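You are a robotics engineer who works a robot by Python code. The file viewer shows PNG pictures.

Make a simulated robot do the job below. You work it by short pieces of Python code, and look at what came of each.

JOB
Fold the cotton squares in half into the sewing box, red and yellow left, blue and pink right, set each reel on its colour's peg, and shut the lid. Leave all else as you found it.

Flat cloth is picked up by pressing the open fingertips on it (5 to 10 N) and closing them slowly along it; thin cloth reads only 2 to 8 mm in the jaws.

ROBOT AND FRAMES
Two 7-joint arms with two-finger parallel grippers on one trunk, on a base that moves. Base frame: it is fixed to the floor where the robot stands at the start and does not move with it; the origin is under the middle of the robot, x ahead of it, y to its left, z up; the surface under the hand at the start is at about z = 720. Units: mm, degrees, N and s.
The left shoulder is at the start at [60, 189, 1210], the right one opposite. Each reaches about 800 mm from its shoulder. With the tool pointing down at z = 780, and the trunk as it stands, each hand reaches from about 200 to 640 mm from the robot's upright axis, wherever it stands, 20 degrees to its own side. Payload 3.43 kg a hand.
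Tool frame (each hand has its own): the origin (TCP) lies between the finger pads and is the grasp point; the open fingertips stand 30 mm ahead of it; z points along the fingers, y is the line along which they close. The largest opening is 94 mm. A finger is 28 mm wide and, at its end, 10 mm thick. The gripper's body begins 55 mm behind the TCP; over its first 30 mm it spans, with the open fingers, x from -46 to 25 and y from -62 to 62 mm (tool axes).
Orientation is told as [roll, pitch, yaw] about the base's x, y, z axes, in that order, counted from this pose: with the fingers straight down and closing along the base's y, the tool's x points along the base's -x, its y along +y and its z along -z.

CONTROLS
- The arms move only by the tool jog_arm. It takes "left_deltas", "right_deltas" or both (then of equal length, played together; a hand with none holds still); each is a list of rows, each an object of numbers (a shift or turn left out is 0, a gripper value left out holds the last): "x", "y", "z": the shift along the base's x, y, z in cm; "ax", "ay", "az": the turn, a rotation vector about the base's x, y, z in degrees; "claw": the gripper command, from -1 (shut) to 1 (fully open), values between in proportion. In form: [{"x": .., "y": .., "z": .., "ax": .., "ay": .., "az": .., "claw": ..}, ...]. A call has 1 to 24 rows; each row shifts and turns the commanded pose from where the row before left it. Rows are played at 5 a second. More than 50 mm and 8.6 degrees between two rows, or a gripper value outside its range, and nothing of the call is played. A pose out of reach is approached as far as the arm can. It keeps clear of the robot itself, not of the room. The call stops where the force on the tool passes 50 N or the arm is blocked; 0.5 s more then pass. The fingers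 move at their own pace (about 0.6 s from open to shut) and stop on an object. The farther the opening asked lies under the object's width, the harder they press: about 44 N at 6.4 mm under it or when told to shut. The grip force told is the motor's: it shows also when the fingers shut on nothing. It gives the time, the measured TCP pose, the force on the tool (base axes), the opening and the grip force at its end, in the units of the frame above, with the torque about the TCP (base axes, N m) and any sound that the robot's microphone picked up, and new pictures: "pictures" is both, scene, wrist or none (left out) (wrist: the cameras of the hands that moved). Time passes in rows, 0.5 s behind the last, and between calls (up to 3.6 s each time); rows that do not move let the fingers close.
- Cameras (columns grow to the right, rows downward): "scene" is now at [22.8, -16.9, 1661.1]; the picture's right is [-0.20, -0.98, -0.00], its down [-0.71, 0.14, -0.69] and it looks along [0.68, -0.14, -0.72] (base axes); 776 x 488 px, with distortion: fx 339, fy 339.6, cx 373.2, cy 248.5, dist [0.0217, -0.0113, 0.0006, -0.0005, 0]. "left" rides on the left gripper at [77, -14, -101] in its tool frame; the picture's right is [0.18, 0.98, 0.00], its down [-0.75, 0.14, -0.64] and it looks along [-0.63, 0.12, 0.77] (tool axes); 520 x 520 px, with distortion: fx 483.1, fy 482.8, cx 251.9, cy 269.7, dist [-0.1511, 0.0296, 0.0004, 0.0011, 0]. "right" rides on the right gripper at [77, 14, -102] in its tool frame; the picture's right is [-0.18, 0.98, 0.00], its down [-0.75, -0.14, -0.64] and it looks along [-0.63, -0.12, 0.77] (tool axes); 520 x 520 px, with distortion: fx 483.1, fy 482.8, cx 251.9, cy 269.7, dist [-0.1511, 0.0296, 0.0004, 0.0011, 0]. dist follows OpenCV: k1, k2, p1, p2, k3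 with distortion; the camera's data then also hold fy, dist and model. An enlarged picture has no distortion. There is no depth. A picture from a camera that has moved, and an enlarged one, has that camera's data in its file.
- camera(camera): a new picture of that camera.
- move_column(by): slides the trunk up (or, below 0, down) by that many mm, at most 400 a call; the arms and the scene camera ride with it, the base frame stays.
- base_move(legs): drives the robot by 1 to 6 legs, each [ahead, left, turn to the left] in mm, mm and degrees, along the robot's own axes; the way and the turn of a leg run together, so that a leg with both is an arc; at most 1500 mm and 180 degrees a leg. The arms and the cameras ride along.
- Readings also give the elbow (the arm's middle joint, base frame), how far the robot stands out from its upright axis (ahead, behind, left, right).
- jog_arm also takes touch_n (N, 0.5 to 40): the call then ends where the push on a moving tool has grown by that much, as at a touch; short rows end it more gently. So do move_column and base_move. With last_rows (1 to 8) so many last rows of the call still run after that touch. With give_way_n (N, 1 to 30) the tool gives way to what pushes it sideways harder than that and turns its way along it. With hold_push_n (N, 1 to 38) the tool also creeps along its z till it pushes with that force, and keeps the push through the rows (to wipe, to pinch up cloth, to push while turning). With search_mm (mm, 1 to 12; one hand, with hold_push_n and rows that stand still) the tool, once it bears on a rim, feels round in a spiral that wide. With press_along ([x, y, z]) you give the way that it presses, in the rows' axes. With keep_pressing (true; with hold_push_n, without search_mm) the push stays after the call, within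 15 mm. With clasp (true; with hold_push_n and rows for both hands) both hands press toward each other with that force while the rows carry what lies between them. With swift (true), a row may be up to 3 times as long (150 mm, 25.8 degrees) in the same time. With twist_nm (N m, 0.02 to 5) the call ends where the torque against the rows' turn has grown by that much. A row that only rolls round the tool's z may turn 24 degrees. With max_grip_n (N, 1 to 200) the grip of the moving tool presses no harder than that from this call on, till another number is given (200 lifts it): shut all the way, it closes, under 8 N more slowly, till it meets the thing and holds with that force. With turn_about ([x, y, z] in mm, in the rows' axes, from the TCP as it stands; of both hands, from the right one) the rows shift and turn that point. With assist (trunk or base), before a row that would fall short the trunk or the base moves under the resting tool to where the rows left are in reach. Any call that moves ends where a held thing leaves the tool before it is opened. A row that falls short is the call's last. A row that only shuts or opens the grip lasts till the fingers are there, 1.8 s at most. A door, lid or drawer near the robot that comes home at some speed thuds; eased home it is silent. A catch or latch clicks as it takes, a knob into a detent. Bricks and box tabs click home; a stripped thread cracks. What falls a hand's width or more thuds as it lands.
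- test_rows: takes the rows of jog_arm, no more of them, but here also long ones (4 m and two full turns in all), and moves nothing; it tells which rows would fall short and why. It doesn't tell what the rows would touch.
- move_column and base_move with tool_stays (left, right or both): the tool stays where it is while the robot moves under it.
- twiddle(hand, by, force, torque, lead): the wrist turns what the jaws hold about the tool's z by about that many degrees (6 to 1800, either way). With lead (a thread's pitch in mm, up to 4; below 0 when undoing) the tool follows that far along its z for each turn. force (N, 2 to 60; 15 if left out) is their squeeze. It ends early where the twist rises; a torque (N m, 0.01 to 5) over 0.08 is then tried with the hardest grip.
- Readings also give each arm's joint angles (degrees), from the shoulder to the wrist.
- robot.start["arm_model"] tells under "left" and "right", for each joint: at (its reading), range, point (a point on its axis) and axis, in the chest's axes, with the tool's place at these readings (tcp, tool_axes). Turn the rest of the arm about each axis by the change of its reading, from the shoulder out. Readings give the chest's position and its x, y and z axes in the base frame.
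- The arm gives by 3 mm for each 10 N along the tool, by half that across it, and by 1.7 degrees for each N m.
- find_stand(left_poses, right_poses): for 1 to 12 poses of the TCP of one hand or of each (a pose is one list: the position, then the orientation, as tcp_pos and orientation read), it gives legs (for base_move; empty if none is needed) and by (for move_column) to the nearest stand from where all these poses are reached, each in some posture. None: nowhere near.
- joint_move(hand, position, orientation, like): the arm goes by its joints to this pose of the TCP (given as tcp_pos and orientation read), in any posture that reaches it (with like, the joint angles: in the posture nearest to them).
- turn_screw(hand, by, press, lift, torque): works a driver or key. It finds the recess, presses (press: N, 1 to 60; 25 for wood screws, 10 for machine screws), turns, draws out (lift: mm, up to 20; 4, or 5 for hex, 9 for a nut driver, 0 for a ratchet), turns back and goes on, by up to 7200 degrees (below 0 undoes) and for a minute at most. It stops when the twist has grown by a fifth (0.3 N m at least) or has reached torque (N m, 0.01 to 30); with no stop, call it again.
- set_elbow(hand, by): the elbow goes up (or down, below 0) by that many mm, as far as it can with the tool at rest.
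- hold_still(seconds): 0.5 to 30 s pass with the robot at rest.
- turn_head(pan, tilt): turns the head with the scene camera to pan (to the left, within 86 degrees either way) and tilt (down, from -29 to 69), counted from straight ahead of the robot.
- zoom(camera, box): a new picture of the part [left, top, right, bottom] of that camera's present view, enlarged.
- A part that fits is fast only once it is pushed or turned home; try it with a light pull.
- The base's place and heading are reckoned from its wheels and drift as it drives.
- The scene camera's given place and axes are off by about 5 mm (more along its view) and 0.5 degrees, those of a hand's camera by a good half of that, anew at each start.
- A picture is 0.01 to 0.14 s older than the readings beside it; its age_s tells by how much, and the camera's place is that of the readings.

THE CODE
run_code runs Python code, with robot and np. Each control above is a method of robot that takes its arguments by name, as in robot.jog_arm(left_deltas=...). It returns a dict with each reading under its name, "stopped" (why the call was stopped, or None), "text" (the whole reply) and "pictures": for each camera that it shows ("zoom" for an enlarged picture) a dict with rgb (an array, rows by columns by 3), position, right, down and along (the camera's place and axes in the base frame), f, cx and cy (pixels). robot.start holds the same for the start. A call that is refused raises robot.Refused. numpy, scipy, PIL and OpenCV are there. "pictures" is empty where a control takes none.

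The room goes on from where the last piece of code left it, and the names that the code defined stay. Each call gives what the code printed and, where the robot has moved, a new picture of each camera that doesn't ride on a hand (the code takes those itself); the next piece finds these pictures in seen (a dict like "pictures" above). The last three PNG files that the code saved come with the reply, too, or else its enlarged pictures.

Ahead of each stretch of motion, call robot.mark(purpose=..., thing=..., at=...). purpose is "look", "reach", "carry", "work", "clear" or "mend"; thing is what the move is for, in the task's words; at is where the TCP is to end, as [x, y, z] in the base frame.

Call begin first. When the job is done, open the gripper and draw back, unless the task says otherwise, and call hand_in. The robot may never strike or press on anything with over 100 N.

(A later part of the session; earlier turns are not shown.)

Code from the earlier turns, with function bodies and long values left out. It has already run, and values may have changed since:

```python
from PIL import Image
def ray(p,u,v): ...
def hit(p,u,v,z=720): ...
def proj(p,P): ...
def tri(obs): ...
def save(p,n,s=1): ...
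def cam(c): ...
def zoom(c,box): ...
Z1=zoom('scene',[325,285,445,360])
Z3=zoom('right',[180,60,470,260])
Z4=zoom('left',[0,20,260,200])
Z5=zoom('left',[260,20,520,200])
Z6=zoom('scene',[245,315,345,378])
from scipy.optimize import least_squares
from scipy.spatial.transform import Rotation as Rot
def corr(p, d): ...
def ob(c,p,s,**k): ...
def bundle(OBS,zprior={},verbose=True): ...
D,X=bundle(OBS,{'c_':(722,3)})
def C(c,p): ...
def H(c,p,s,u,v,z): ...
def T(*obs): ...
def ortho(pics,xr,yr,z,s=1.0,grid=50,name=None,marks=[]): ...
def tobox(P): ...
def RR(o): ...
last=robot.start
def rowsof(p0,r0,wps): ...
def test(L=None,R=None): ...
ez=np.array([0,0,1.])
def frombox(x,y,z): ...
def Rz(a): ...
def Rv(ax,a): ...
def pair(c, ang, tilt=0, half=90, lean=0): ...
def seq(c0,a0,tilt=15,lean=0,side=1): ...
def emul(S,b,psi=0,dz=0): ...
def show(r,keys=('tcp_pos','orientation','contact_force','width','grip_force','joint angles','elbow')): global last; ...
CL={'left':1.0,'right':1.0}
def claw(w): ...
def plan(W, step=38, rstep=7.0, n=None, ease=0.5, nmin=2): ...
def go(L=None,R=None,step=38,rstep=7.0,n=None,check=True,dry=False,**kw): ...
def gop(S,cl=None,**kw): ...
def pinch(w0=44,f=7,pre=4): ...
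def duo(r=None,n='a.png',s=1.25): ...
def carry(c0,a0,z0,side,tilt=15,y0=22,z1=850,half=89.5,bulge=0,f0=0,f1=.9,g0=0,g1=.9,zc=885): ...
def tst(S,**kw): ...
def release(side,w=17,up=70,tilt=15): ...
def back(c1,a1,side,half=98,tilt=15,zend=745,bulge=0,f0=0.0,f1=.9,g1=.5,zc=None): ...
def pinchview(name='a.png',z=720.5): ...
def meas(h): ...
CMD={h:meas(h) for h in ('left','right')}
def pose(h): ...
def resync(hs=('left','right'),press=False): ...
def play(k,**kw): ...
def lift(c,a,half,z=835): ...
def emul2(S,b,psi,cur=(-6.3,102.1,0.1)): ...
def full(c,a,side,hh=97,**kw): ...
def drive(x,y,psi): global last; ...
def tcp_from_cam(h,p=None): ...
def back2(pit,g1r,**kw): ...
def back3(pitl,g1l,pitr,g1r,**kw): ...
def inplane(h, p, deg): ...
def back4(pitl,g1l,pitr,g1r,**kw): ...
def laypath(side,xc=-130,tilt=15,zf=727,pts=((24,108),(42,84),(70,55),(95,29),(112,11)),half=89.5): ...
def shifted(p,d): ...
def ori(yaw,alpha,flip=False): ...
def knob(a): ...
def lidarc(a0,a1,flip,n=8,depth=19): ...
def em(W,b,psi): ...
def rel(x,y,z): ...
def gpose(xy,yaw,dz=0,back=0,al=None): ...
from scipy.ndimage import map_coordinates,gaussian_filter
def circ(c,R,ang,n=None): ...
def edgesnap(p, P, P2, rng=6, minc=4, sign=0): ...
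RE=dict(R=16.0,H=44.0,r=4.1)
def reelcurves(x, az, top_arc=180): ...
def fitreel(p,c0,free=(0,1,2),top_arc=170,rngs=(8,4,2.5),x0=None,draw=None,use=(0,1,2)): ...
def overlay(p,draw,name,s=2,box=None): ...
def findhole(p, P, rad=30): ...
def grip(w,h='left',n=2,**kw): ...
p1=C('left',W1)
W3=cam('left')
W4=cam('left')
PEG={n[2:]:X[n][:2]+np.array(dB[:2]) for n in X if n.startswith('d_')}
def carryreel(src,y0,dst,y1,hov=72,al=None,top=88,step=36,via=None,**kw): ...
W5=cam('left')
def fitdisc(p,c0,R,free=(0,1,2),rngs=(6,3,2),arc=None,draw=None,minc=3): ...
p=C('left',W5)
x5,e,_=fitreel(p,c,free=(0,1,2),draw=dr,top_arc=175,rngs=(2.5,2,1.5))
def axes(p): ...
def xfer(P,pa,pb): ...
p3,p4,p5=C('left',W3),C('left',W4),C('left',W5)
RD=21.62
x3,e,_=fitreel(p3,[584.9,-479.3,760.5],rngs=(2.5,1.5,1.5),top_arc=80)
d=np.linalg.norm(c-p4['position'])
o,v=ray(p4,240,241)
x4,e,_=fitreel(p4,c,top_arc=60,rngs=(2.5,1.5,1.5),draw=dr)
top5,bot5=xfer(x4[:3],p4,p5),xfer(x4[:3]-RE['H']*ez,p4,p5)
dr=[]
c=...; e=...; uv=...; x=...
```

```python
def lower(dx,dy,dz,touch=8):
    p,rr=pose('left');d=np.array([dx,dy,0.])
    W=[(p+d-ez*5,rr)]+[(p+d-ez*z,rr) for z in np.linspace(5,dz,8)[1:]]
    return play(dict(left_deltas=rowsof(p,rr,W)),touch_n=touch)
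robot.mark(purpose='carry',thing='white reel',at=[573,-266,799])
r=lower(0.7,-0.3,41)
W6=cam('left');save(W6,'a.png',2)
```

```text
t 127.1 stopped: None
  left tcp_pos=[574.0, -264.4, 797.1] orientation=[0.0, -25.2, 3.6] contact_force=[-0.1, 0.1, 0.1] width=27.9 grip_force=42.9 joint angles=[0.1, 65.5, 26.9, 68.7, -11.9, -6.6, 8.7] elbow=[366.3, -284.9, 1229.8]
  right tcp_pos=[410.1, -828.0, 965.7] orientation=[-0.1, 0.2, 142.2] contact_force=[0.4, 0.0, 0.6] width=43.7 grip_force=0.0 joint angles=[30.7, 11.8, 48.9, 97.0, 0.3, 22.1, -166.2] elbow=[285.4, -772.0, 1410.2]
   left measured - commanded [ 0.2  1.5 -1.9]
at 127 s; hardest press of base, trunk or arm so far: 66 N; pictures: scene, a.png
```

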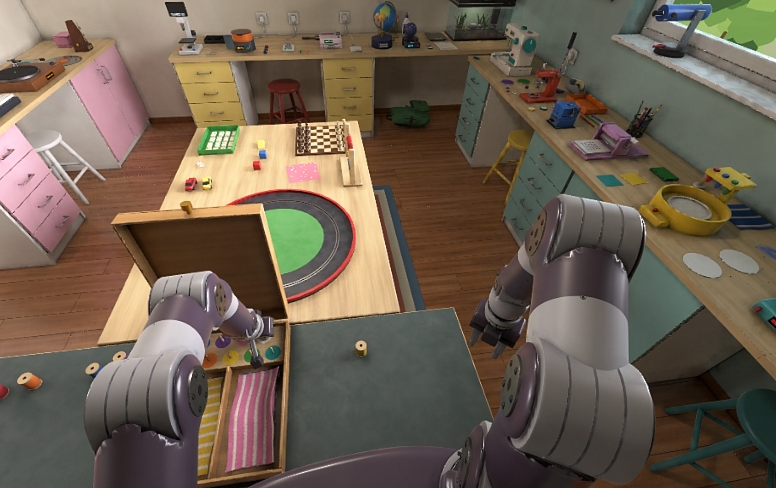

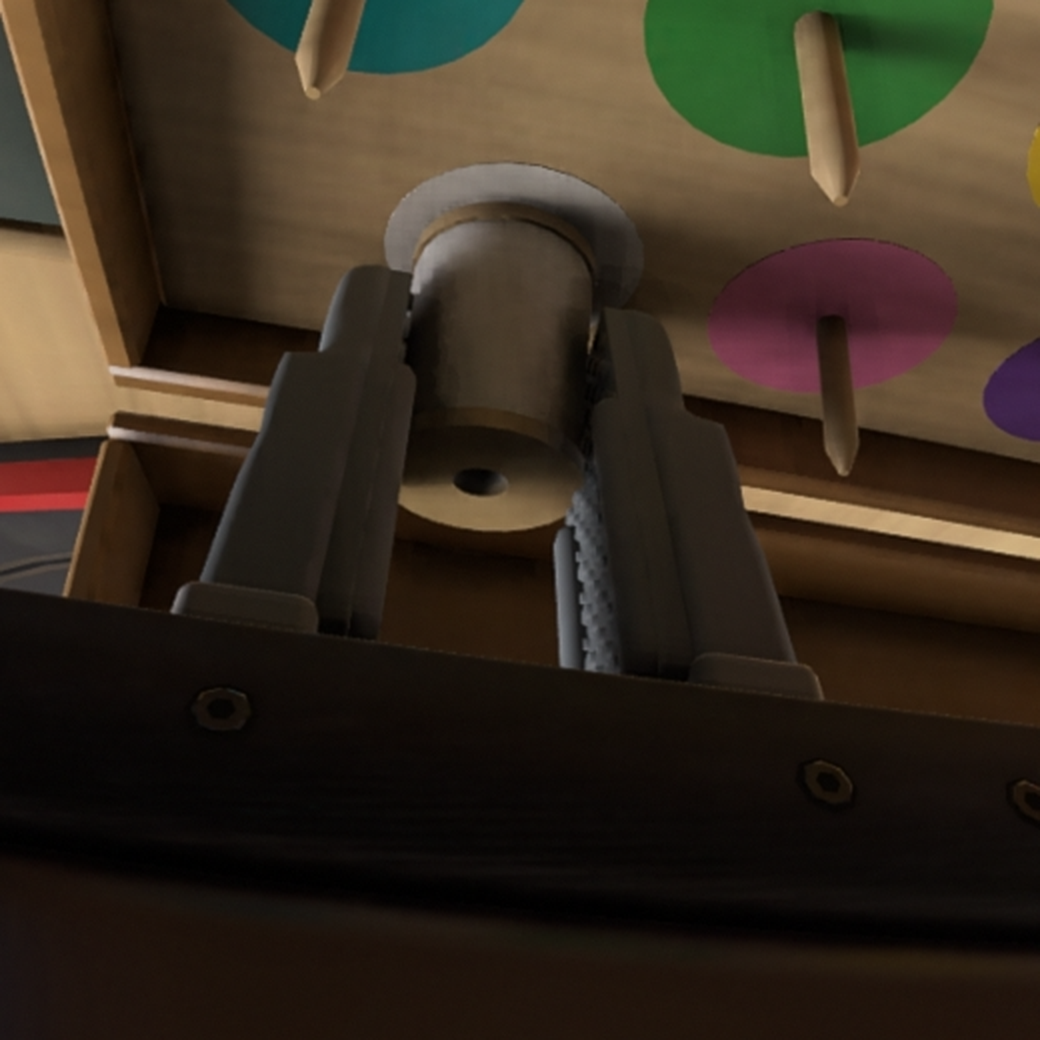

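```python
REF=dict(top=axes(p5).T@(np.array([582.3,-265.6,831.1])-p5['position']),up=axes(p5).T@ez)
ZT=760.5
def findhole2(p,P,rad=24):
    uv=proj(p,P)[0];g=gaussian_filter(p['rgb'].astype(float).mean(2),.7)
    rr=3.95*p['f']/np.linalg.norm(P-p['position'])
    lg=np.log(g+8);sc=gaussian_filter(lg,(rr*1.3,rr*1.8))-gaussian_filter(lg,(rr*.3,rr*.5))
    yy,xx=np.mgrid[:g.shape[0],:g.shape[1]];sc[np.hypot(xx-uv[0],yy-uv[1])>rad]=-9
    v,u=np.unravel_index(sc.argmax(),sc.shape);return np.array([u,v],float)
def seereel(xy,name='a.png',rad=24):
    p=C('left',cam('left'));uv=findhole2(p,np.array([*xy,ZT]),rad);c=hit(p,*uv,ZT)
    x,e,_=fitreel(p,c,free=(0,1),rngs=(4,2.5));dr=[]
    x,e,E=fitreel(p,x[:3],free=(0,1,2),rngs=(2,1.5),draw=dr)
    overlay(p,dr,name,2,box=(0,0,520,340));print('reel seen',np.round(x[:3],1).tolist(),'res',round(e,2),[int(q[2].sum()) for q in E])
    return x[:3],p
def cmdxy(P,yaw): return np.array(P[:2])-3.0*np.array([np.cos(np.radians(yaw)),np.sin(np.radians(yaw))])
def leave_to(xy,yaw,w=46,top=100,step=42,extra=None,dry=False,al=None):
    p,rr=pose('left');tz=rr.apply([0,0,-1]);y0=rr.as_euler('xyz',degrees=True)[2]
    a=p-tz*58;g=gpose(xy,yaw,back=55,al=al);cw=claw(39)
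    W=[(p-tz*25,rr,cw),(a,rr,cw)]
    for t,up in ((.25,10),(.7,25)):
        q=a+(g[0]-a)*t;q[2]=max(a[2],g[0][2])+up-(30 if t>.5 else 0)
        W.append((q,Rot.from_rotvec((g[1]*rr.inv()).as_rotvec()*t)*rr,claw(w) if t>.5 else cw))
    W.append((*g,claw(w)))
    c0=CL['left'];CL['left']=cw;k=plan({'left':W},step,7.0);CL['left']=c0
    k['left_deltas']=[dict(claw=cw),dict(claw=cw)]+k['left_deltas']
    t=robot.test_rows(**k)['text']
    if 'every row' not in t: raise Exception(t)
    if dry: print('ok',len(k['left_deltas']));return
    return k
def do_leave(done,nxt,xy,yaw,**kw):
    k=leave_to(xy,yaw,**kw)['left_deltas']
    robot.mark(purpose='clear',thing=done+' reel',at=[float(v) for v in pose('left')[0]-58*pose('left')[1].apply([0,0,-1])])
    play(dict(left_deltas=k[:1]))
    robot.mark(purpose='reach',thing=nxt+' reel',at=[float(v) for v in gpose(xy,yaw)[0]])
    return play(dict(left_deltas=k[2:]))
yc=hit(p1,18.4,31.4,ZT);print(yc)
r=do_leave('white','yellow',cmdxy(yc,-15),-15)
Py,pp=seereel(yc[:2])
Q=zoom('scene',[170,300,300,385]);save(Q,'b.png',1.2)
```

```text
[ 527.2 -547.8  760.5]
t 127.7 stopped: None
  left tcp_pos=[574.0, -264.5, 797.2] orientation=[0.0, -25.2, 3.6] contact_force=[0.8, -0.4, 0.8] width=38.8 grip_force=0.0 joint angles=[0.0, 65.5, 26.9, 68.7, -11.8, -6.5, 8.7] elbow=[366.3, -284.9, 1229.8]
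  right tcp_pos=[410.1, -828.0, 965.7] orientation=[-0.1, 0.2, 142.2] contact_force=[0.2, -0.5, -0.3] width=43.7 grip_force=0.0 joint angles=[30.7, 11.8, 48.9, 97.0, 0.3, 22.1, -166.2] elbow=[285.4, -772.0, 1410.2]
   left measured - commanded [ 0.2  1.4 -1.8]
t 130.6 stopped: None
  left tcp_pos=[494.3, -537.7, 817.3] orientation=[0.0, -24.8, -14.8] contact_force=[1.0, -0.6, 0.1] width=45.9 grip_force=0.0 joint angles=[-36.3, 59.2, 28.1, 79.2, 29.6, -12.3, -15.8] elbow=[324.4, -467.6, 1257.7]
  right tcp_pos=[410.2, -828.6, 965.5] orientation=[-0.1, 0.1, 142.2] contact_force=[0.1, -0.1, -0.5] width=43.7 grip_force=0.0 joint angles=[30.6, 11.8, 48.9, 97.0, 0.2, 22.1, -166.0] elbow=[281.8, -774.5, 1408.3]
   left measured - commanded [-0.4  1.4 -0.6]
reel seen [526.3, -548.9, 760.9] res 0.04 [47, 24, 24]
at 131 s; hardest press of base, trunk or arm so far: 66 N; pictures: scene, a.png, b.png
```

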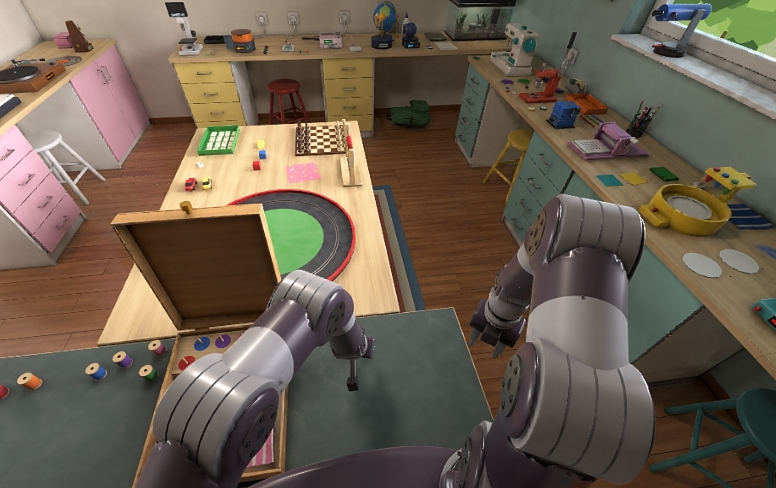

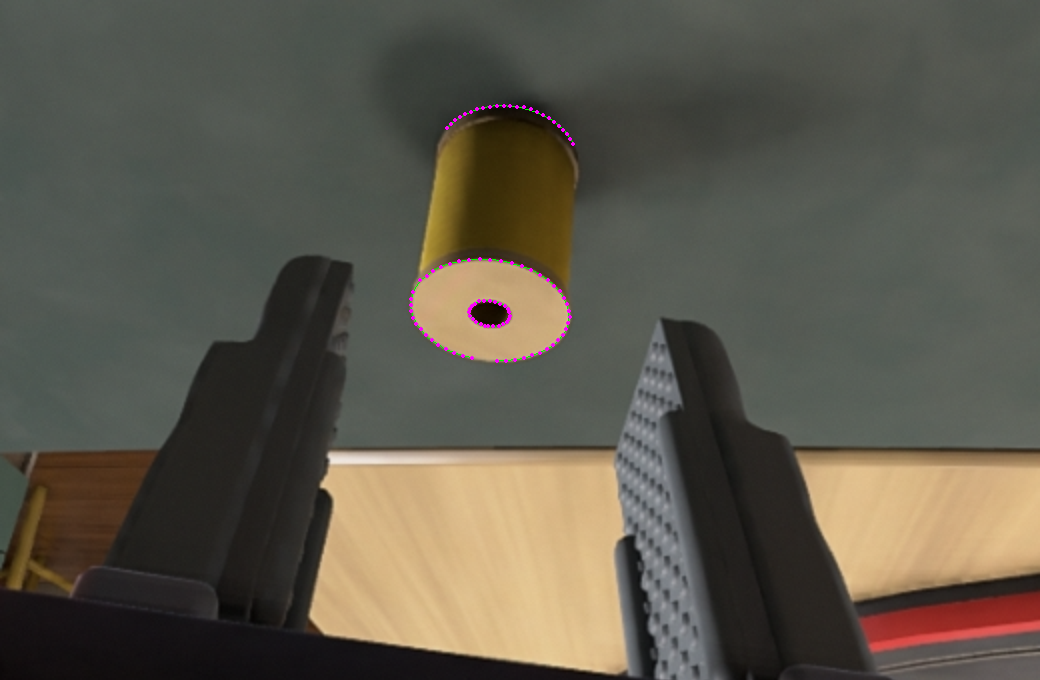

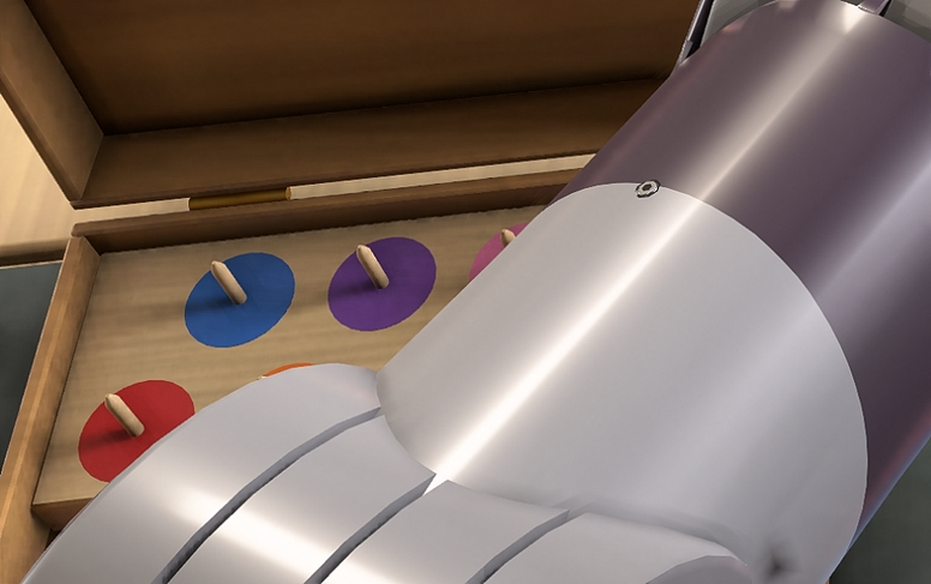

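```python
def grasp(P,yaw,al=None):
    xy=cmdxy(P,yaw);p,rr=pose('left')
    W=[(*gpose(xy,yaw,dz=2,back=b,al=al),None) for b in (44,28,13,4,0)]
    rows=rowsof(p,rr,W)+[dict(),dict(claw=claw(22))]
    r=play(dict(left_deltas=rows));G=C('left',cam('left'))
    assert 25<r['left_width']<32 and not r['stopped']
    return xy,G
def inhand(pics,draws=None):
    # joint fit of the held reel in camera axes
    p0=pics[0];c=p0['position']+axes(p0)@REF['top'];uv=findhole2(p0,c,rad=20);o,v=ray(p0,*uv)
    top=axes(p0).T@(v*np.linalg.norm(REF['top']));up0=axes(p0).T@ez
    v=np.r_[top,0,0]
    def world(v,p):
        A=axes(p);c=p['position']+A@v[:3];n=A@up0;n=n/n[2]
        return np.array([*c,RE['R'],RE['H'],RE['r'],n[0]+v[3],n[1]+v[4]])
    def curves(v,p):
        x=world(v,p);d=p['position']-x[:3];az=np.arctan2(d[1],d[0]);cs=reelcurves(x,az,55)
        c,R,a,n,sg=cs[0];return cs+[(c,R,az+np.radians(np.linspace(125,235,24)),n,0)]
    for rng in (3.5,2.5,1.6,1.6):
        E=[[edgesnap(p,circ(c,R,a,n),circ(c,R+.5,a,n),rng=rng,sign=sg,minc=2.5) for c,R,a,n,sg in curves(v,p)] for p in pics]
        def res(w):
            o=[np.sum((proj(p,circ(c,R,a,n))-e[0])*e[1],1)[e[2]] for p,Ep in zip(pics,E) for (c,R,a,n,sg),e in zip(curves(w,p),Ep)]
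            return np.concatenate(o+[w[3:]/0.02])
        s=least_squares(res,v,loss='cauchy',f_scale=.5,x_scale=[1,1,1,.02,.02]);v=s.x
    p=pics[-1]
    if draws is not None:
        for (c,R,a,n,sg),e in zip(curves(v,p),E[-1]): draws.append((proj(p,circ(c,R,a,n)),e[0][e[2]]))
    x=world(v,p);n=np.array([x[6],x[7],1]);bot=x[:3]-RE['H']*n/np.linalg.norm(n)
    print('in hand',np.round(v[:3]-REF['top'],1).tolist(),'lean deg',np.round(np.degrees(x[6:8]),1).tolist(),'res',round(float(np.median(np.abs(s.fun))),2),[[int(e[2].sum()) for e in Ep] for Ep in E])
    return bot
def discblob(p,c):
    # centre of the coloured disc near c, by its colour against the shelf
    ang=np.linspace(0,2*np.pi,40,endpoint=False);img=p['rgb'].astype(float);best=None
    def samp(P):
        uv=proj(p,P);ok=(uv[:,0]>0)&(uv[:,1]>0)&(uv[:,0]<519)&(uv[:,1]<519)
        return np.stack([map_coordinates(img[:,:,k],[uv[:,1],uv[:,0]],order=1,mode='nearest') for k in range(3)],1),ok
    for dx in np.arange(-12,12.1,1.5):
        for dy in np.arange(-12,12.1,1.5):
            cc=c+[dx,dy,0];a,o1=samp(circ(cc,RD-1.3,ang));b,o2=samp(circ(cc,RD+1.3,ang))
            s=np.minimum(np.linalg.norm(a-b,axis=1),35)[o1&o2].sum()
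            if best is None or s>best[0]: best=(s,cc)
    return best[1]
def align(name,G,yaw,img='a.png'):
    p=C('left',cam('left'));dr=[];bot=inhand([G,p],dr)
    c=discblob(p,np.array([bot[0],bot[1],748.6]))
    x,e,k=fitdisc(p,c,RD,free=(0,1),rngs=(5,3));x,e,k=fitdisc(p,x[:3],RD,free=(0,1,2),rngs=(2.5,2),draw=dr)
    d=np.array([x[0]-bot[0],x[1]-bot[1],bot[2]-x[2]])
    print('reel bottom',bot,'disc',x[:3],'res',round(e,2),k,'-> move',d)
    overlay(p,dr,img,2,box=(0,0,520,340));return d,p
robot.mark(purpose='reach',thing='yellow reel',at=[float(v) for v in gpose(cmdxy(Py,-15),-15)[0]])
xy,G=grasp(Py,-15)
robot.mark(purpose='carry',thing='yellow reel',at=[float(v) for v in gpose(PEG['yellow'],8,dz=31)[0]])
r=carryreel(xy,-15,PEG['yellow'],8)
d,pp=align('yellow',G,8)
```

```text
t 132.6 stopped: None
  left tcp_pos=[514.7, -545.6, 769.7] orientation=[0.2, -24.9, -15.1] contact_force=[0.4, 0.2, 0.0] width=27.6 grip_force=43.0 joint angles=[-35.7, 72.4, 21.4, 70.3, 34.6, -10.4, -21.8] elbow=[337.6, -469.4, 1208.8]
  right tcp_pos=[410.2, -828.6, 965.5] orientation=[-0.1, 0.1, 142.2] contact_force=[0.1, -0.4, -0.3] width=43.7 grip_force=0.2 joint angles=[30.6, 11.8, 48.9, 97.0, 0.2, 22.1, -166.0] elbow=[285.1, -775.5, 1406.5]
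   left measured - commanded [-1.4  0.6 -0.3]
t 136.6 stopped: None
  left tcp_pos=[512.1, -184.4, 841.7] orientation=[0.1, -25.0, 8.0] contact_force=[0.0, 0.2, -1.2] width=27.5 grip_force=43.1 joint angles=[12.4, 51.0, 34.3, 81.5, -22.5, -12.5, 11.6] elbow=[334.9, -229.0, 1282.6]
  right tcp_pos=[410.3, -826.7, 965.4] orientation=[-0.1, 0.2, 142.2] contact_force=[0.2, -0.3, 0.2] width=43.7 grip_force=0.1 joint angles=[30.7, 11.8, 48.9, 96.9, 0.2, 22.1, -166.1] elbow=[284.2, -774.0, 1408.3]
   left measured - commanded [-1.5 -0.3  1.7]
in hand [-0.1, -1.3, 1.4] lean deg [0.7, -0.2] res 0.14 [[43, 24, 4, 24], [42, 21, 3, 23]]
reel bottom [ 521.7 -184.3  790.3] disc [ 523.1 -181.1  749.1] res 0.12 90 -> move [ 1.4  3.2 41.2]
at 137 s; hardest press of base, trunk or arm so far: 66 N; pictures: scene, a.png
```

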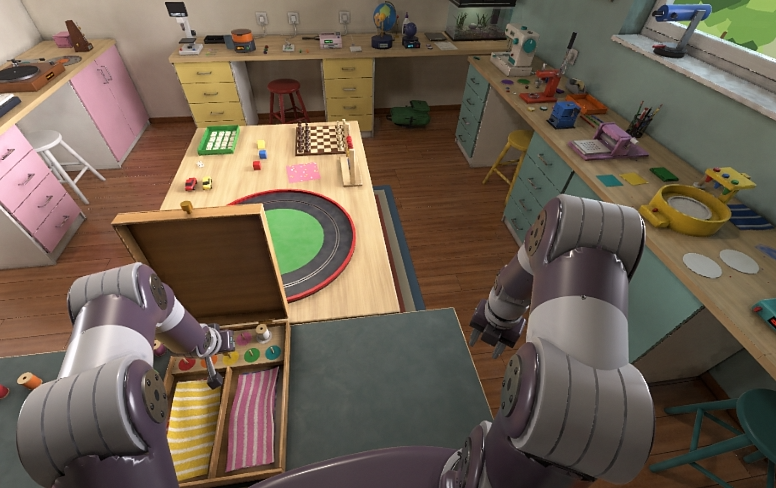

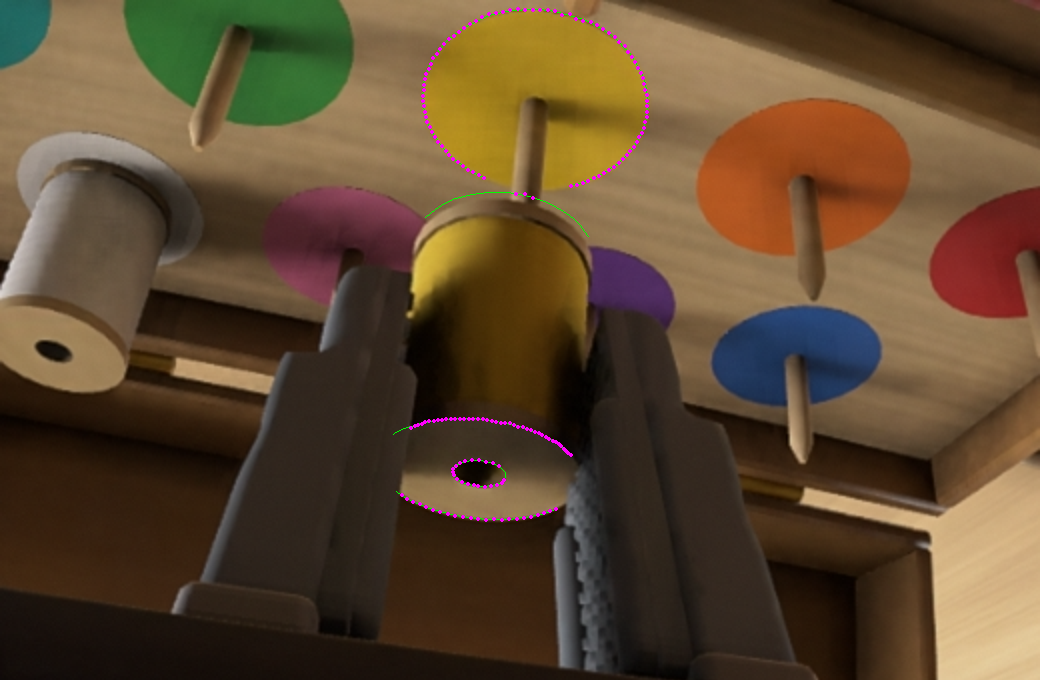

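```python
def inhand(pics,draws=None):
    p0=pics[0];c=p0['position']+axes(p0)@REF['top'];uv=findhole2(p0,c,rad=20);o,v=ray(p0,*uv)
    top=axes(p0).T@(v*np.linalg.norm(REF['top']));up0=axes(p0).T@ez
    def world(v,p):
        A=axes(p);c=p['position']+A@v[:3];n=A@(up0+np.array([v[3],0,0])+v[4]*np.cross(up0,[1,0,0]));n=n/n[2]
        return np.array([*c,RE['R'],RE['H'],RE['r'],n[0],n[1]])
    def curves(v,p):
        x=world(v,p);d=p['position']-x[:3];az=np.arctan2(d[1],d[0]);cs=reelcurves(x,az,55)
        c,R,a,n,sg=cs[0];cb=cs[2][0]
        return [(c,R,a[::2],n,sg),cs[1],(cb,R,az+np.radians(np.linspace(-70,70,40)),n,0),(c,R,az+np.radians(np.linspace(125,235,24)),n,0)]
    best=None
    for l0 in (-0.03,0,0.03):
        v=np.r_[top,0,l0]
        for rng in (3.5,2.5,2,1.6):
            E=[[edgesnap(p,circ(c,R,a,n),circ(c,R+.5,a,n),rng=rng,sign=sg,minc=2.5) for c,R,a,n,sg in curves(v,p)] for p in pics]
            def res(w):
                o=[np.sum((proj(p,circ(c,R,a,n))-e[0])*e[1],1)[e[2]] for p,Ep in zip(pics,E) for (c,R,a,n,sg),e in zip(curves(w,p),Ep)]
                return np.concatenate(o+[w[3:]/0.03])
            s=least_squares(res,v,loss='cauchy',f_scale=.5,x_scale=[1,1,1,.02,.02]);v=s.x
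        sc=np.sum(np.abs(s.fun)<.5)
        if best is None or sc>best[0]: best=(sc,v,E,s)
    sc,v,E,s=best;p=pics[-1]
    if draws is not None:
        for (c,R,a,n,sg),e in zip(curves(v,p),E[-1]): draws.append((proj(p,circ(c,R,a,n)),e[0][e[2]]))
    x=world(v,p);n=np.array([x[6],x[7],1]);bot=x[:3]-RE['H']*n/np.linalg.norm(n)
    print('in hand',np.round(v[:3]-REF['top'],1).tolist(),'lean deg',np.round(np.degrees(x[6:8]),1).tolist(),'res',round(float(np.median(np.abs(s.fun))),2),[[int(e[2].sum()) for e in Ep] for Ep in E])
    return bot
d,pp=align('yellow',G,8)
```

```text
in hand [-0.1, -1.5, 4.1] lean deg [-0.1, -0.1] res 0.13 [[22, 24, 37, 24], [21, 22, 38, 24]]
reel bottom [ 524.6 -183.8  788.9] disc [ 523.1 -181.1  749.1] res 0.24 90 -> move [-1.5  2.8 39.8]
at 137 s; hardest press of base, trunk or arm so far: 66 N; pictures: a.png
```

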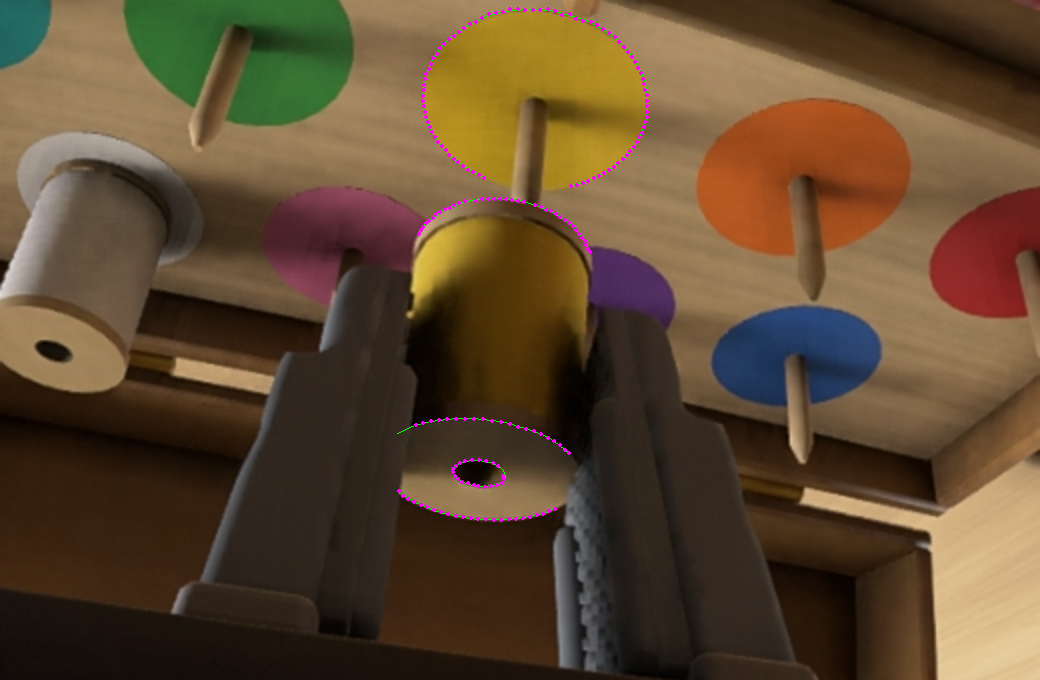

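```python
r=lower(-1.3,2.8,40.2)
def seated(name='a.png'):
    p=cam('left');save(p,name,1.3)
seated()
```

```text
t 138.7 stopped: None
  left tcp_pos=[510.8, -180.1, 799.3] orientation=[0.0, -25.1, 8.1] contact_force=[0.8, -0.9, 0.2] width=27.5 grip_force=42.7 joint angles=[13.0, 58.5, 34.8, 75.2, -21.0, -14.0, 9.6] elbow=[340.0, -223.0, 1247.4]
  right tcp_pos=[410.3, -826.7, 965.5] orientation=[-0.1, 0.2, 142.2] contact_force=[0.4, 0.4, 0.0] width=43.7 grip_force=0.0 joint angles=[30.7, 11.8, 48.9, 97.0, 0.3, 22.1, -166.2] elbow=[284.4, -773.7, 1410.2]
   left measured - commanded [-1.5  1.2 -0.5]
at 139 s; hardest press of base, trunk or arm so far: 66 N; pictures: scene, a.png
```

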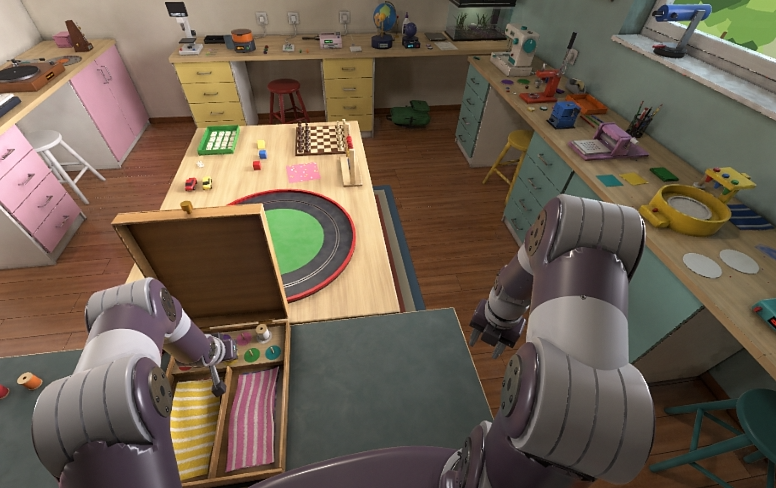

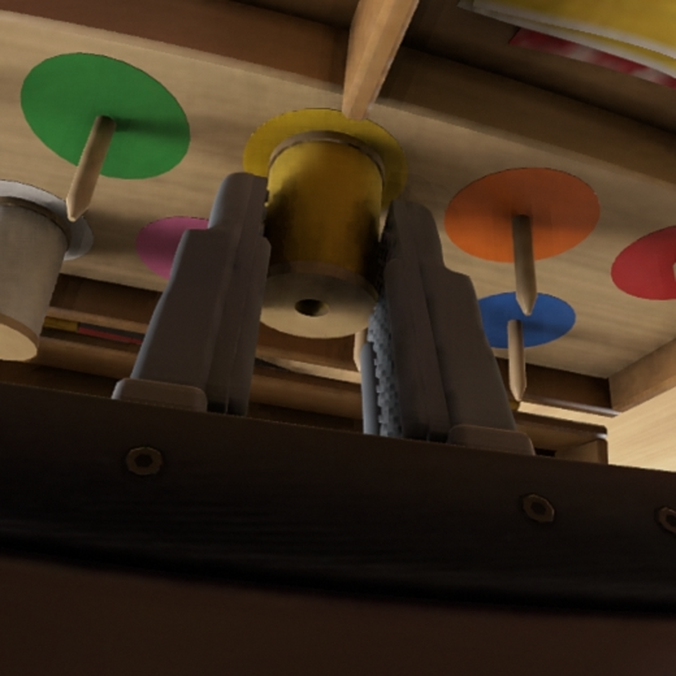

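```python
p,rr=pose('left');tz=rr.apply([0,0,-1]);cw=claw(39)
robot.mark(purpose='clear',thing='yellow reel',at=[float(v) for v in p-66*tz])
r=play(dict(left_deltas=[dict(claw=cw),dict(claw=cw)]+rowsof(p,rr,[(p-tz*o,rr,cw) for o in (10,30,52,66)])))
REEL=dict(blue=(510,174),purple=(539,119),pink=(568,36),green=(494,32),orange=(495,336),red=(474,407),teal=(479,467))
YP=dict(blue=0,purple=-3,pink=-6,teal=-18,green=-15,orange=-10,red=-4)
for b,psi in (((6,-90),2),((8,-125),2)):
    sh=np.array(b)+Rz(psi).apply([59,189,0])[:2];W=[]
    for n in ('blue','pink','teal','red'):
        d=np.array(REEL[n])-sh;yw=np.degrees(np.arctan2(d[1],d[0]))*.7
        W+= [gpose(REEL[n],yw,dz=2),gpose(PEG[n],YP[n],dz=80),gpose(PEG[n],YP[n],dz=30)]
    for i in (0,6): print(b,test(em(W[i:i+6],b,psi))[:250])
```

```text
t 140.6 stopped: None
  left tcp_pos=[483.2, -184.5, 858.6] orientation=[0.0, -25.1, 8.1] contact_force=[-0.5, 0.6, 0.3] width=38.4 grip_force=0.1 joint angles=[13.8, 44.0, 38.5, 87.6, -20.1, -15.6, 7.8] elbow=[321.1, -225.7, 1308.3]
  right tcp_pos=[410.4, -826.7, 965.4] orientation=[-0.1, 0.2, 142.2] contact_force=[0.7, 0.6, -0.3] width=43.7 grip_force=0.0 joint angles=[30.7, 11.9, 48.9, 96.9, 0.2, 22.1, -166.1] elbow=[285.9, -771.8, 1407.1]
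   left measured - commanded [-1.5  0.6 -1.1]
(6, -90) every row is in reach
(6, -90) every row is in reach
(8, -125) every row is in reach
(8, -125) every row is in reach
at 141 s; hardest press of base, trunk or arm so far: 66 N; pictures: scene
```

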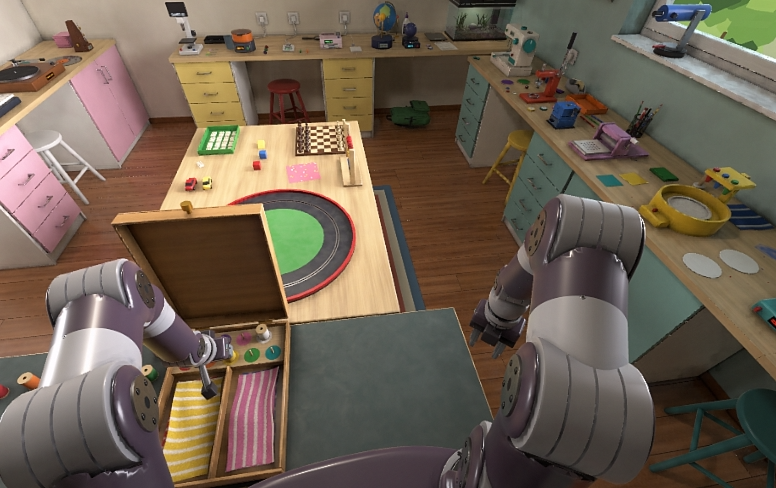

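```python
robot.mark(purpose='reach',thing='blue reel',at=[500,174,770])
r=drive(6,-115,2)
resync()
for h in ('left','right'): print(h,meas(h)[0],tcp_from_cam(h));CMD[h]=((tcp_from_cam(h)+meas(h)[0])/2,CMD[h][1])
Pb,pp=seereel(REEL['blue'],rad=45)
Q=zoom('scene',[290,290,450,390]);save(Q,'b.png',1.5)
```

```text
leg [ 10.  404.5] -5.2
t 143.2 stopped: None
  left tcp_pos=[486.0, 166.7, 859.1] orientation=[0.2, -24.9, 3.3] contact_force=[1.3, -0.9, -0.1] width=38.4 grip_force=0.1 joint angles=[13.8, 43.9, 38.5, 87.7, -20.2, -15.6, 7.9] elbow=[319.6, 141.7, 1307.0]
  right tcp_pos=[361.3, -468.1, 965.8] orientation=[-0.1, 0.3, 137.6] contact_force=[-1.0, -0.2, 1.2] width=43.7 grip_force=0.1 joint angles=[30.7, 11.8, 48.9, 96.9, 0.2, 22.1, -166.1] elbow=[238.5, -399.9, 1407.8]
[11.5, -123.9, 2.2] [10.1, -128.9, 1205.1] [[0.9992, 0.0407, -0.0015], [-0.0407, 0.9992, 0.0014], [0.0015, -0.0013, 1.0]]
left [486.  166.7 859.1] [486.3 165.6 859.5]
right [ 361.3 -468.1  965.8] [ 362.1 -468.7  964.2]
reel seen [517.2, 170.5, 761.4] res 0.03 [46, 24, 1]
at 143 s; hardest press of base, trunk or arm so far: 66 N; pictures: scene, a.png, b.png
```

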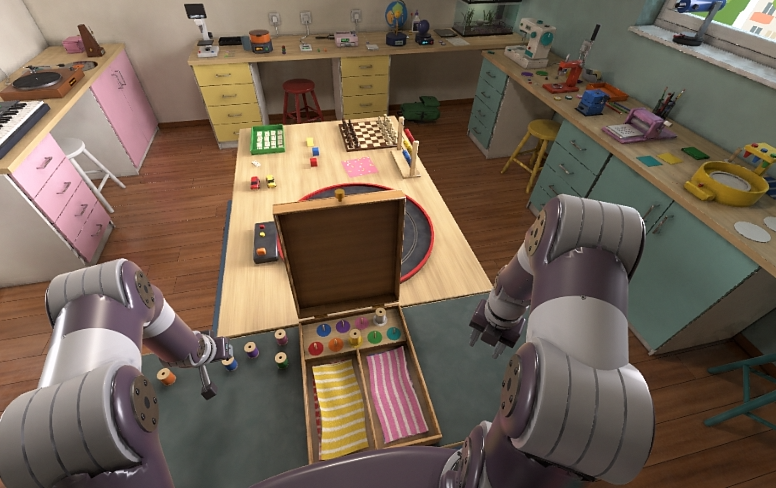

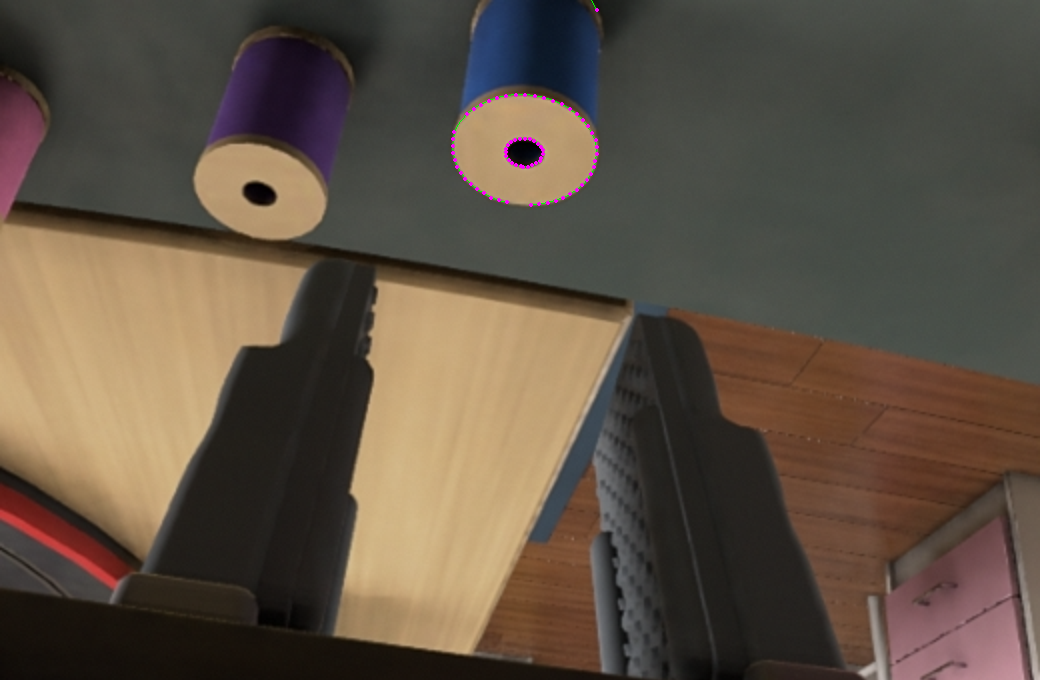

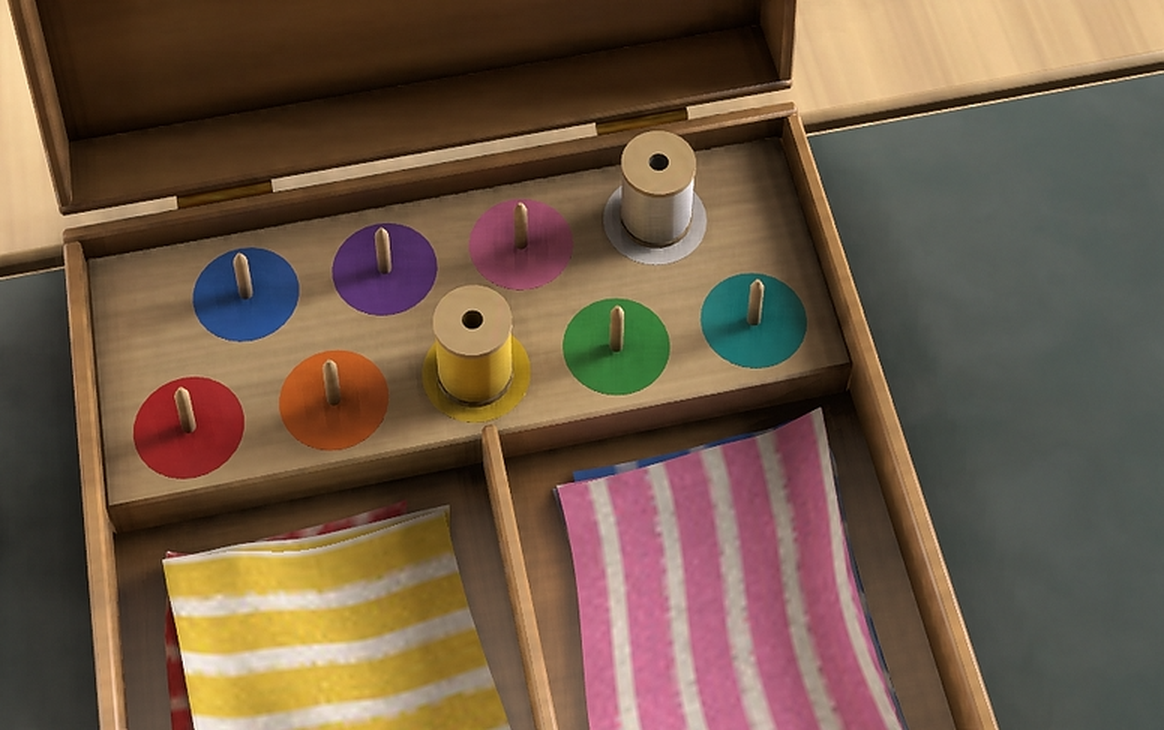

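```python
q=C('scene',Q);new={}
for n,uv in dict(red=(189,427),orange=(334,400),green=(616,346),teal=(753,320),blue=(246,294),purple=(384,269),pink=(521,244)).items():
    c=H('scene',Q,1.5,*uv,753.3);x,e,k=fitdisc(q,c,RD,free=(0,1),rngs=(3,2));new[n]=x[:2];print(n,x[:2],x[:2]-PEG[n])
Q2=zoom('scene',[150,320,310,420])
for n in ('orange','purple','pink','green'):
    q2=C('scene',Q2);uv=findhole2(q2,np.array([*REEL[n],764.3])+[5,-4,0],rad=25);print(n,hit(q2,*uv,764.3)[:2]-X['r_'+n][:2])
uv=findhole2(pp,np.array([545,115,ZT]),30);Ppur=hit(pp,*uv,Pb[2]);print('purple by hand',Ppur)
```

```text
red [516.2 -69.8] [ 2.3 -1.3]
orange [ 519.1 -127.2] [ 1.8 -1.4]
green [ 525.  -241.9] [ 0.5 -1.8]
teal [ 527.9 -299.1] [-0.3 -1.9]
blue [572.  -95.5] [ 2.4 -1.9]
purple [ 574.9 -152.9] [ 1.5 -2.1]
pink [ 577.8 -210.2] [ 0.7 -2.3]
orange [ 7.4 -4.2]
purple [ 5.3 -6.3]
pink [ 5.1 -6.9]
green [ 4.4 -5.7]
purple by hand [545.8 114.5 761.4]
at 143 s; hardest press of base, trunk or arm so far: 66 N; pictures: 331_zoom.png
```

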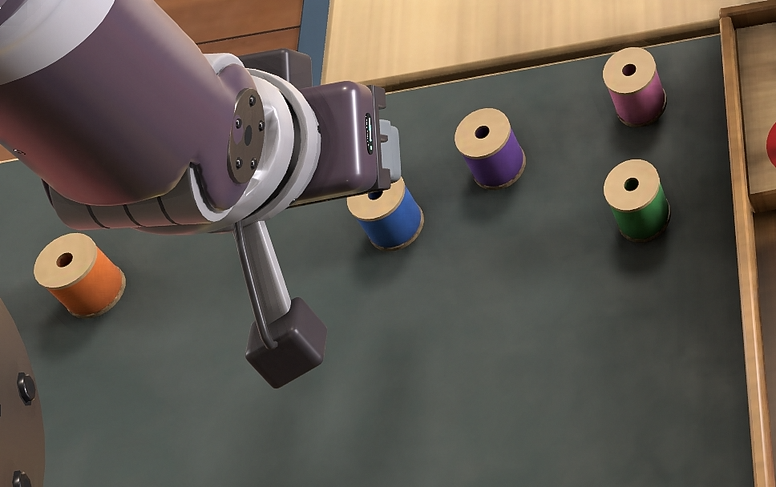

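```python
PEG.update(new)
REEL=dict(purple=(545.8,114.5),pink=(574.5,29.5),green=(500,26.5),orange=(503,331),red=(481.8,403),teal=(488,463))
def grasp(P,yaw,al=None,backs=(44,28,13,4,0),w=None):
    xy=cmdxy(P,yaw);p,rr=pose('left')
    W=[(*gpose(xy,yaw,dz=2,back=b,al=al),claw(w) if w else None) for b in backs]
    rows=rowsof(p,rr,W)+[dict(),dict(claw=claw(22))]
    r=play(dict(left_deltas=rows));G=C('left',cam('left'))
    assert 25<r['left_width']<32 and not r['stopped']
    return xy,G
def pickcarry(name,P,yaw,**kw):
    robot.mark(purpose='reach',thing=name+' reel',at=[float(v) for v in gpose(cmdxy(P,yaw),yaw,dz=2)[0]])
    xy,G=grasp(P,yaw,**{k:v for k,v in kw.items() if k in ('backs','w')})
    robot.mark(purpose='carry',thing=name+' reel',at=[float(v) for v in gpose(PEG[name],YP[name],dz=32)[0]])
    carryreel(xy,yaw,PEG[name],YP[name],**{k:v for k,v in kw.items() if k not in ('backs','w')})
    d,pp=align(name,G,YP[name]);print('by lift the gap is',kw.get('hov',72)-2-30.2)
    return d,G
def show(r,keys=('tcp_pos','orientation','contact_force','width','grip_force','joint angles','elbow'),hs=('left',)):
    global last
    last=r
    print('t',r['time'],'stopped:',r['stopped'],[l for l in r['text'].split('\n') if 'sound' in l or 'heard' in l])
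    for h in hs: print(' ',h,*[f"{k}={r.get(h+'_'+k)}" for k in keys])
d,G=pickcarry('blue',Pb,3,backs=(80,58,36,18,6,0),w=46)
```

```text
t 145.2 stopped: None []
  left tcp_pos=[508.1, 171.3, 768.2] orientation=[-0.1, -25.1, 2.9] contact_force=[0.7, -0.6, 0.5] width=28.6 grip_force=31.6 joint angles=[13.6, 63.6, 35.5, 71.2, -20.9, -15.9, 8.3] elbow=[342.2, 142.2, 1214.4]
   left measured - commanded [ 1.4  1.4 -1.8]
t 148.5 stopped: None []
  left tcp_pos=[563.7, -93.7, 840.3] orientation=[-0.3, -25.1, 0.2] contact_force=[0.3, -0.3, -0.1] width=28.3 grip_force=43.5 joint angles=[-23.0, 73.7, -2.3, 87.5, 71.9, -8.9, -52.6] elbow=[351.5, -47.3, 1269.3]
   left measured - commanded [-0.8  1.8  0.3]
in hand [0.3, -1.7, 0.5] lean deg [0.2, 0.3] res 0.16 [[23, 24, 38, 19], [5, 22, 40, 24]]
reel bottom [573.9 -97.5 791. ] disc [574.5 -97.4 749.7] res 0.01 76 -> move [ 0.6  0.1 41.3]
by lift the gap is 39.8
at 149 s; hardest press of base, trunk or arm so far: 66 N; pictures: scene, a.png
```

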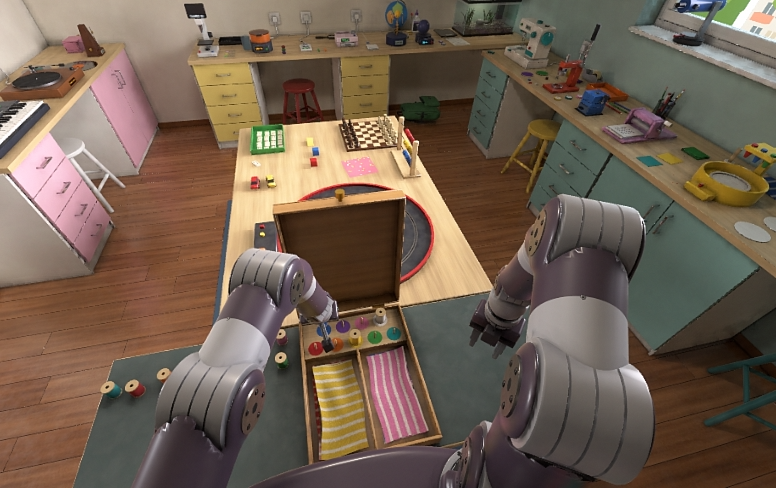

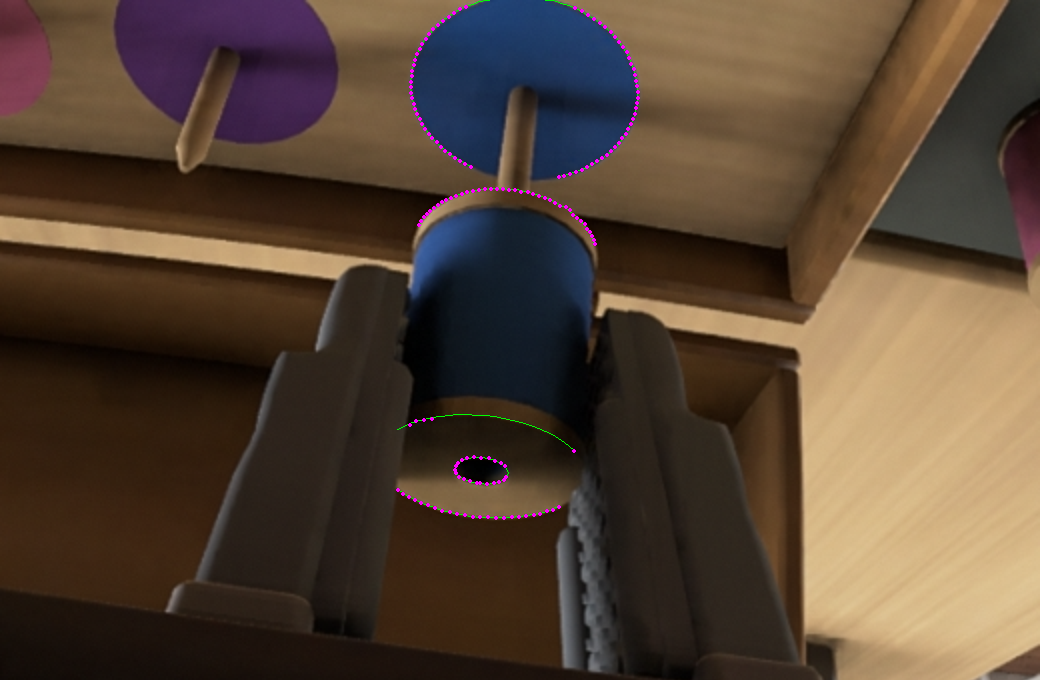

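```python
def seat(d,img='b.png'):
    z0=meas('left')[0][2];dz=(d[2]+39.8)/2
    r=lower(d[0],d[1],dz);went=z0-r['left_tcp_pos'][2];f=np.linalg.norm(r['left_contact_force'])
    p=cam('left');Image.fromarray(p['rgb'][:340]).save(img)
    print('went down',round(went,1),'of',round(dz,1),'force',round(f,1))
    assert went>dz-5 and f<12
def do_leave(done,nxt,xy,yaw,**kw):
    k=leave_to(xy,yaw,**kw)['left_deltas']
    robot.mark(purpose='clear',thing=done+' reel',at=[float(v) for v in pose('left')[0]-58*pose('left')[1].apply([0,0,-1])])
    play(dict(left_deltas=k[:1]))
    robot.mark(purpose='reach',thing=nxt+' reel',at=[float(v) for v in gpose(xy,yaw,dz=2)[0]])
    return play(dict(left_deltas=k[2:]))
YR=dict(purple=3,pink=-3,green=-5,orange=20,red=22,teal=28)
def onward(done,nxt,**kw):
    do_leave(done,nxt,cmdxy(REEL[nxt],YR[nxt]),YR[nxt],**kw)
    P,pp=seereel(REEL[nxt],name='c.png',rad=30);return P
seat(d)
P=onward('blue','purple')
```

```text
t 150.5 stopped: None []
  left tcp_pos=[566.1, -93.7, 800.6] orientation=[-0.3, -25.1, 0.3] contact_force=[-0.6, 0.1, 0.2] width=28.3 grip_force=43.5 joint angles=[-22.9, 79.8, -0.2, 80.1, 67.3, -9.1, -48.1] elbow=[357.6, -49.0, 1227.3]
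   left measured - commanded [1.  1.6 1.1]
went down 39.7 of 40.5 force 0.6
t 151.2 stopped: None []
  left tcp_pos=[565.7, -95.0, 799.8] orientation=[-0.2, -25.1, 0.2] contact_force=[0.3, -0.5, 0.9] width=38.4 grip_force=0.1 joint angles=[-22.9, 80.2, -0.9, 80.2, 68.6, -9.1, -49.3] elbow=[357.6, -49.0, 1227.3]
   left measured - commanded [0.6 0.3 0.3]
t 153.3 stopped: None []
  left tcp_pos=[513.3, 116.5, 818.5] orientation=[-0.3, -25.0, 3.1] contact_force=[-0.2, 0.5, 0.6] width=45.6 grip_force=0.0 joint angles=[5.4, 54.0, 35.1, 80.8, -8.9, -15.0, 4.4] elbow=[347.2, 101.8, 1266.7]
   left measured - commanded [1.2 3.8 0.6]
reel seen [547.6, 114.2, 760.9] res 0.02 [46, 24, 24]
at 153 s; hardest press of base, trunk or arm so far: 66 N; pictures: scene, b.png, c.png
```

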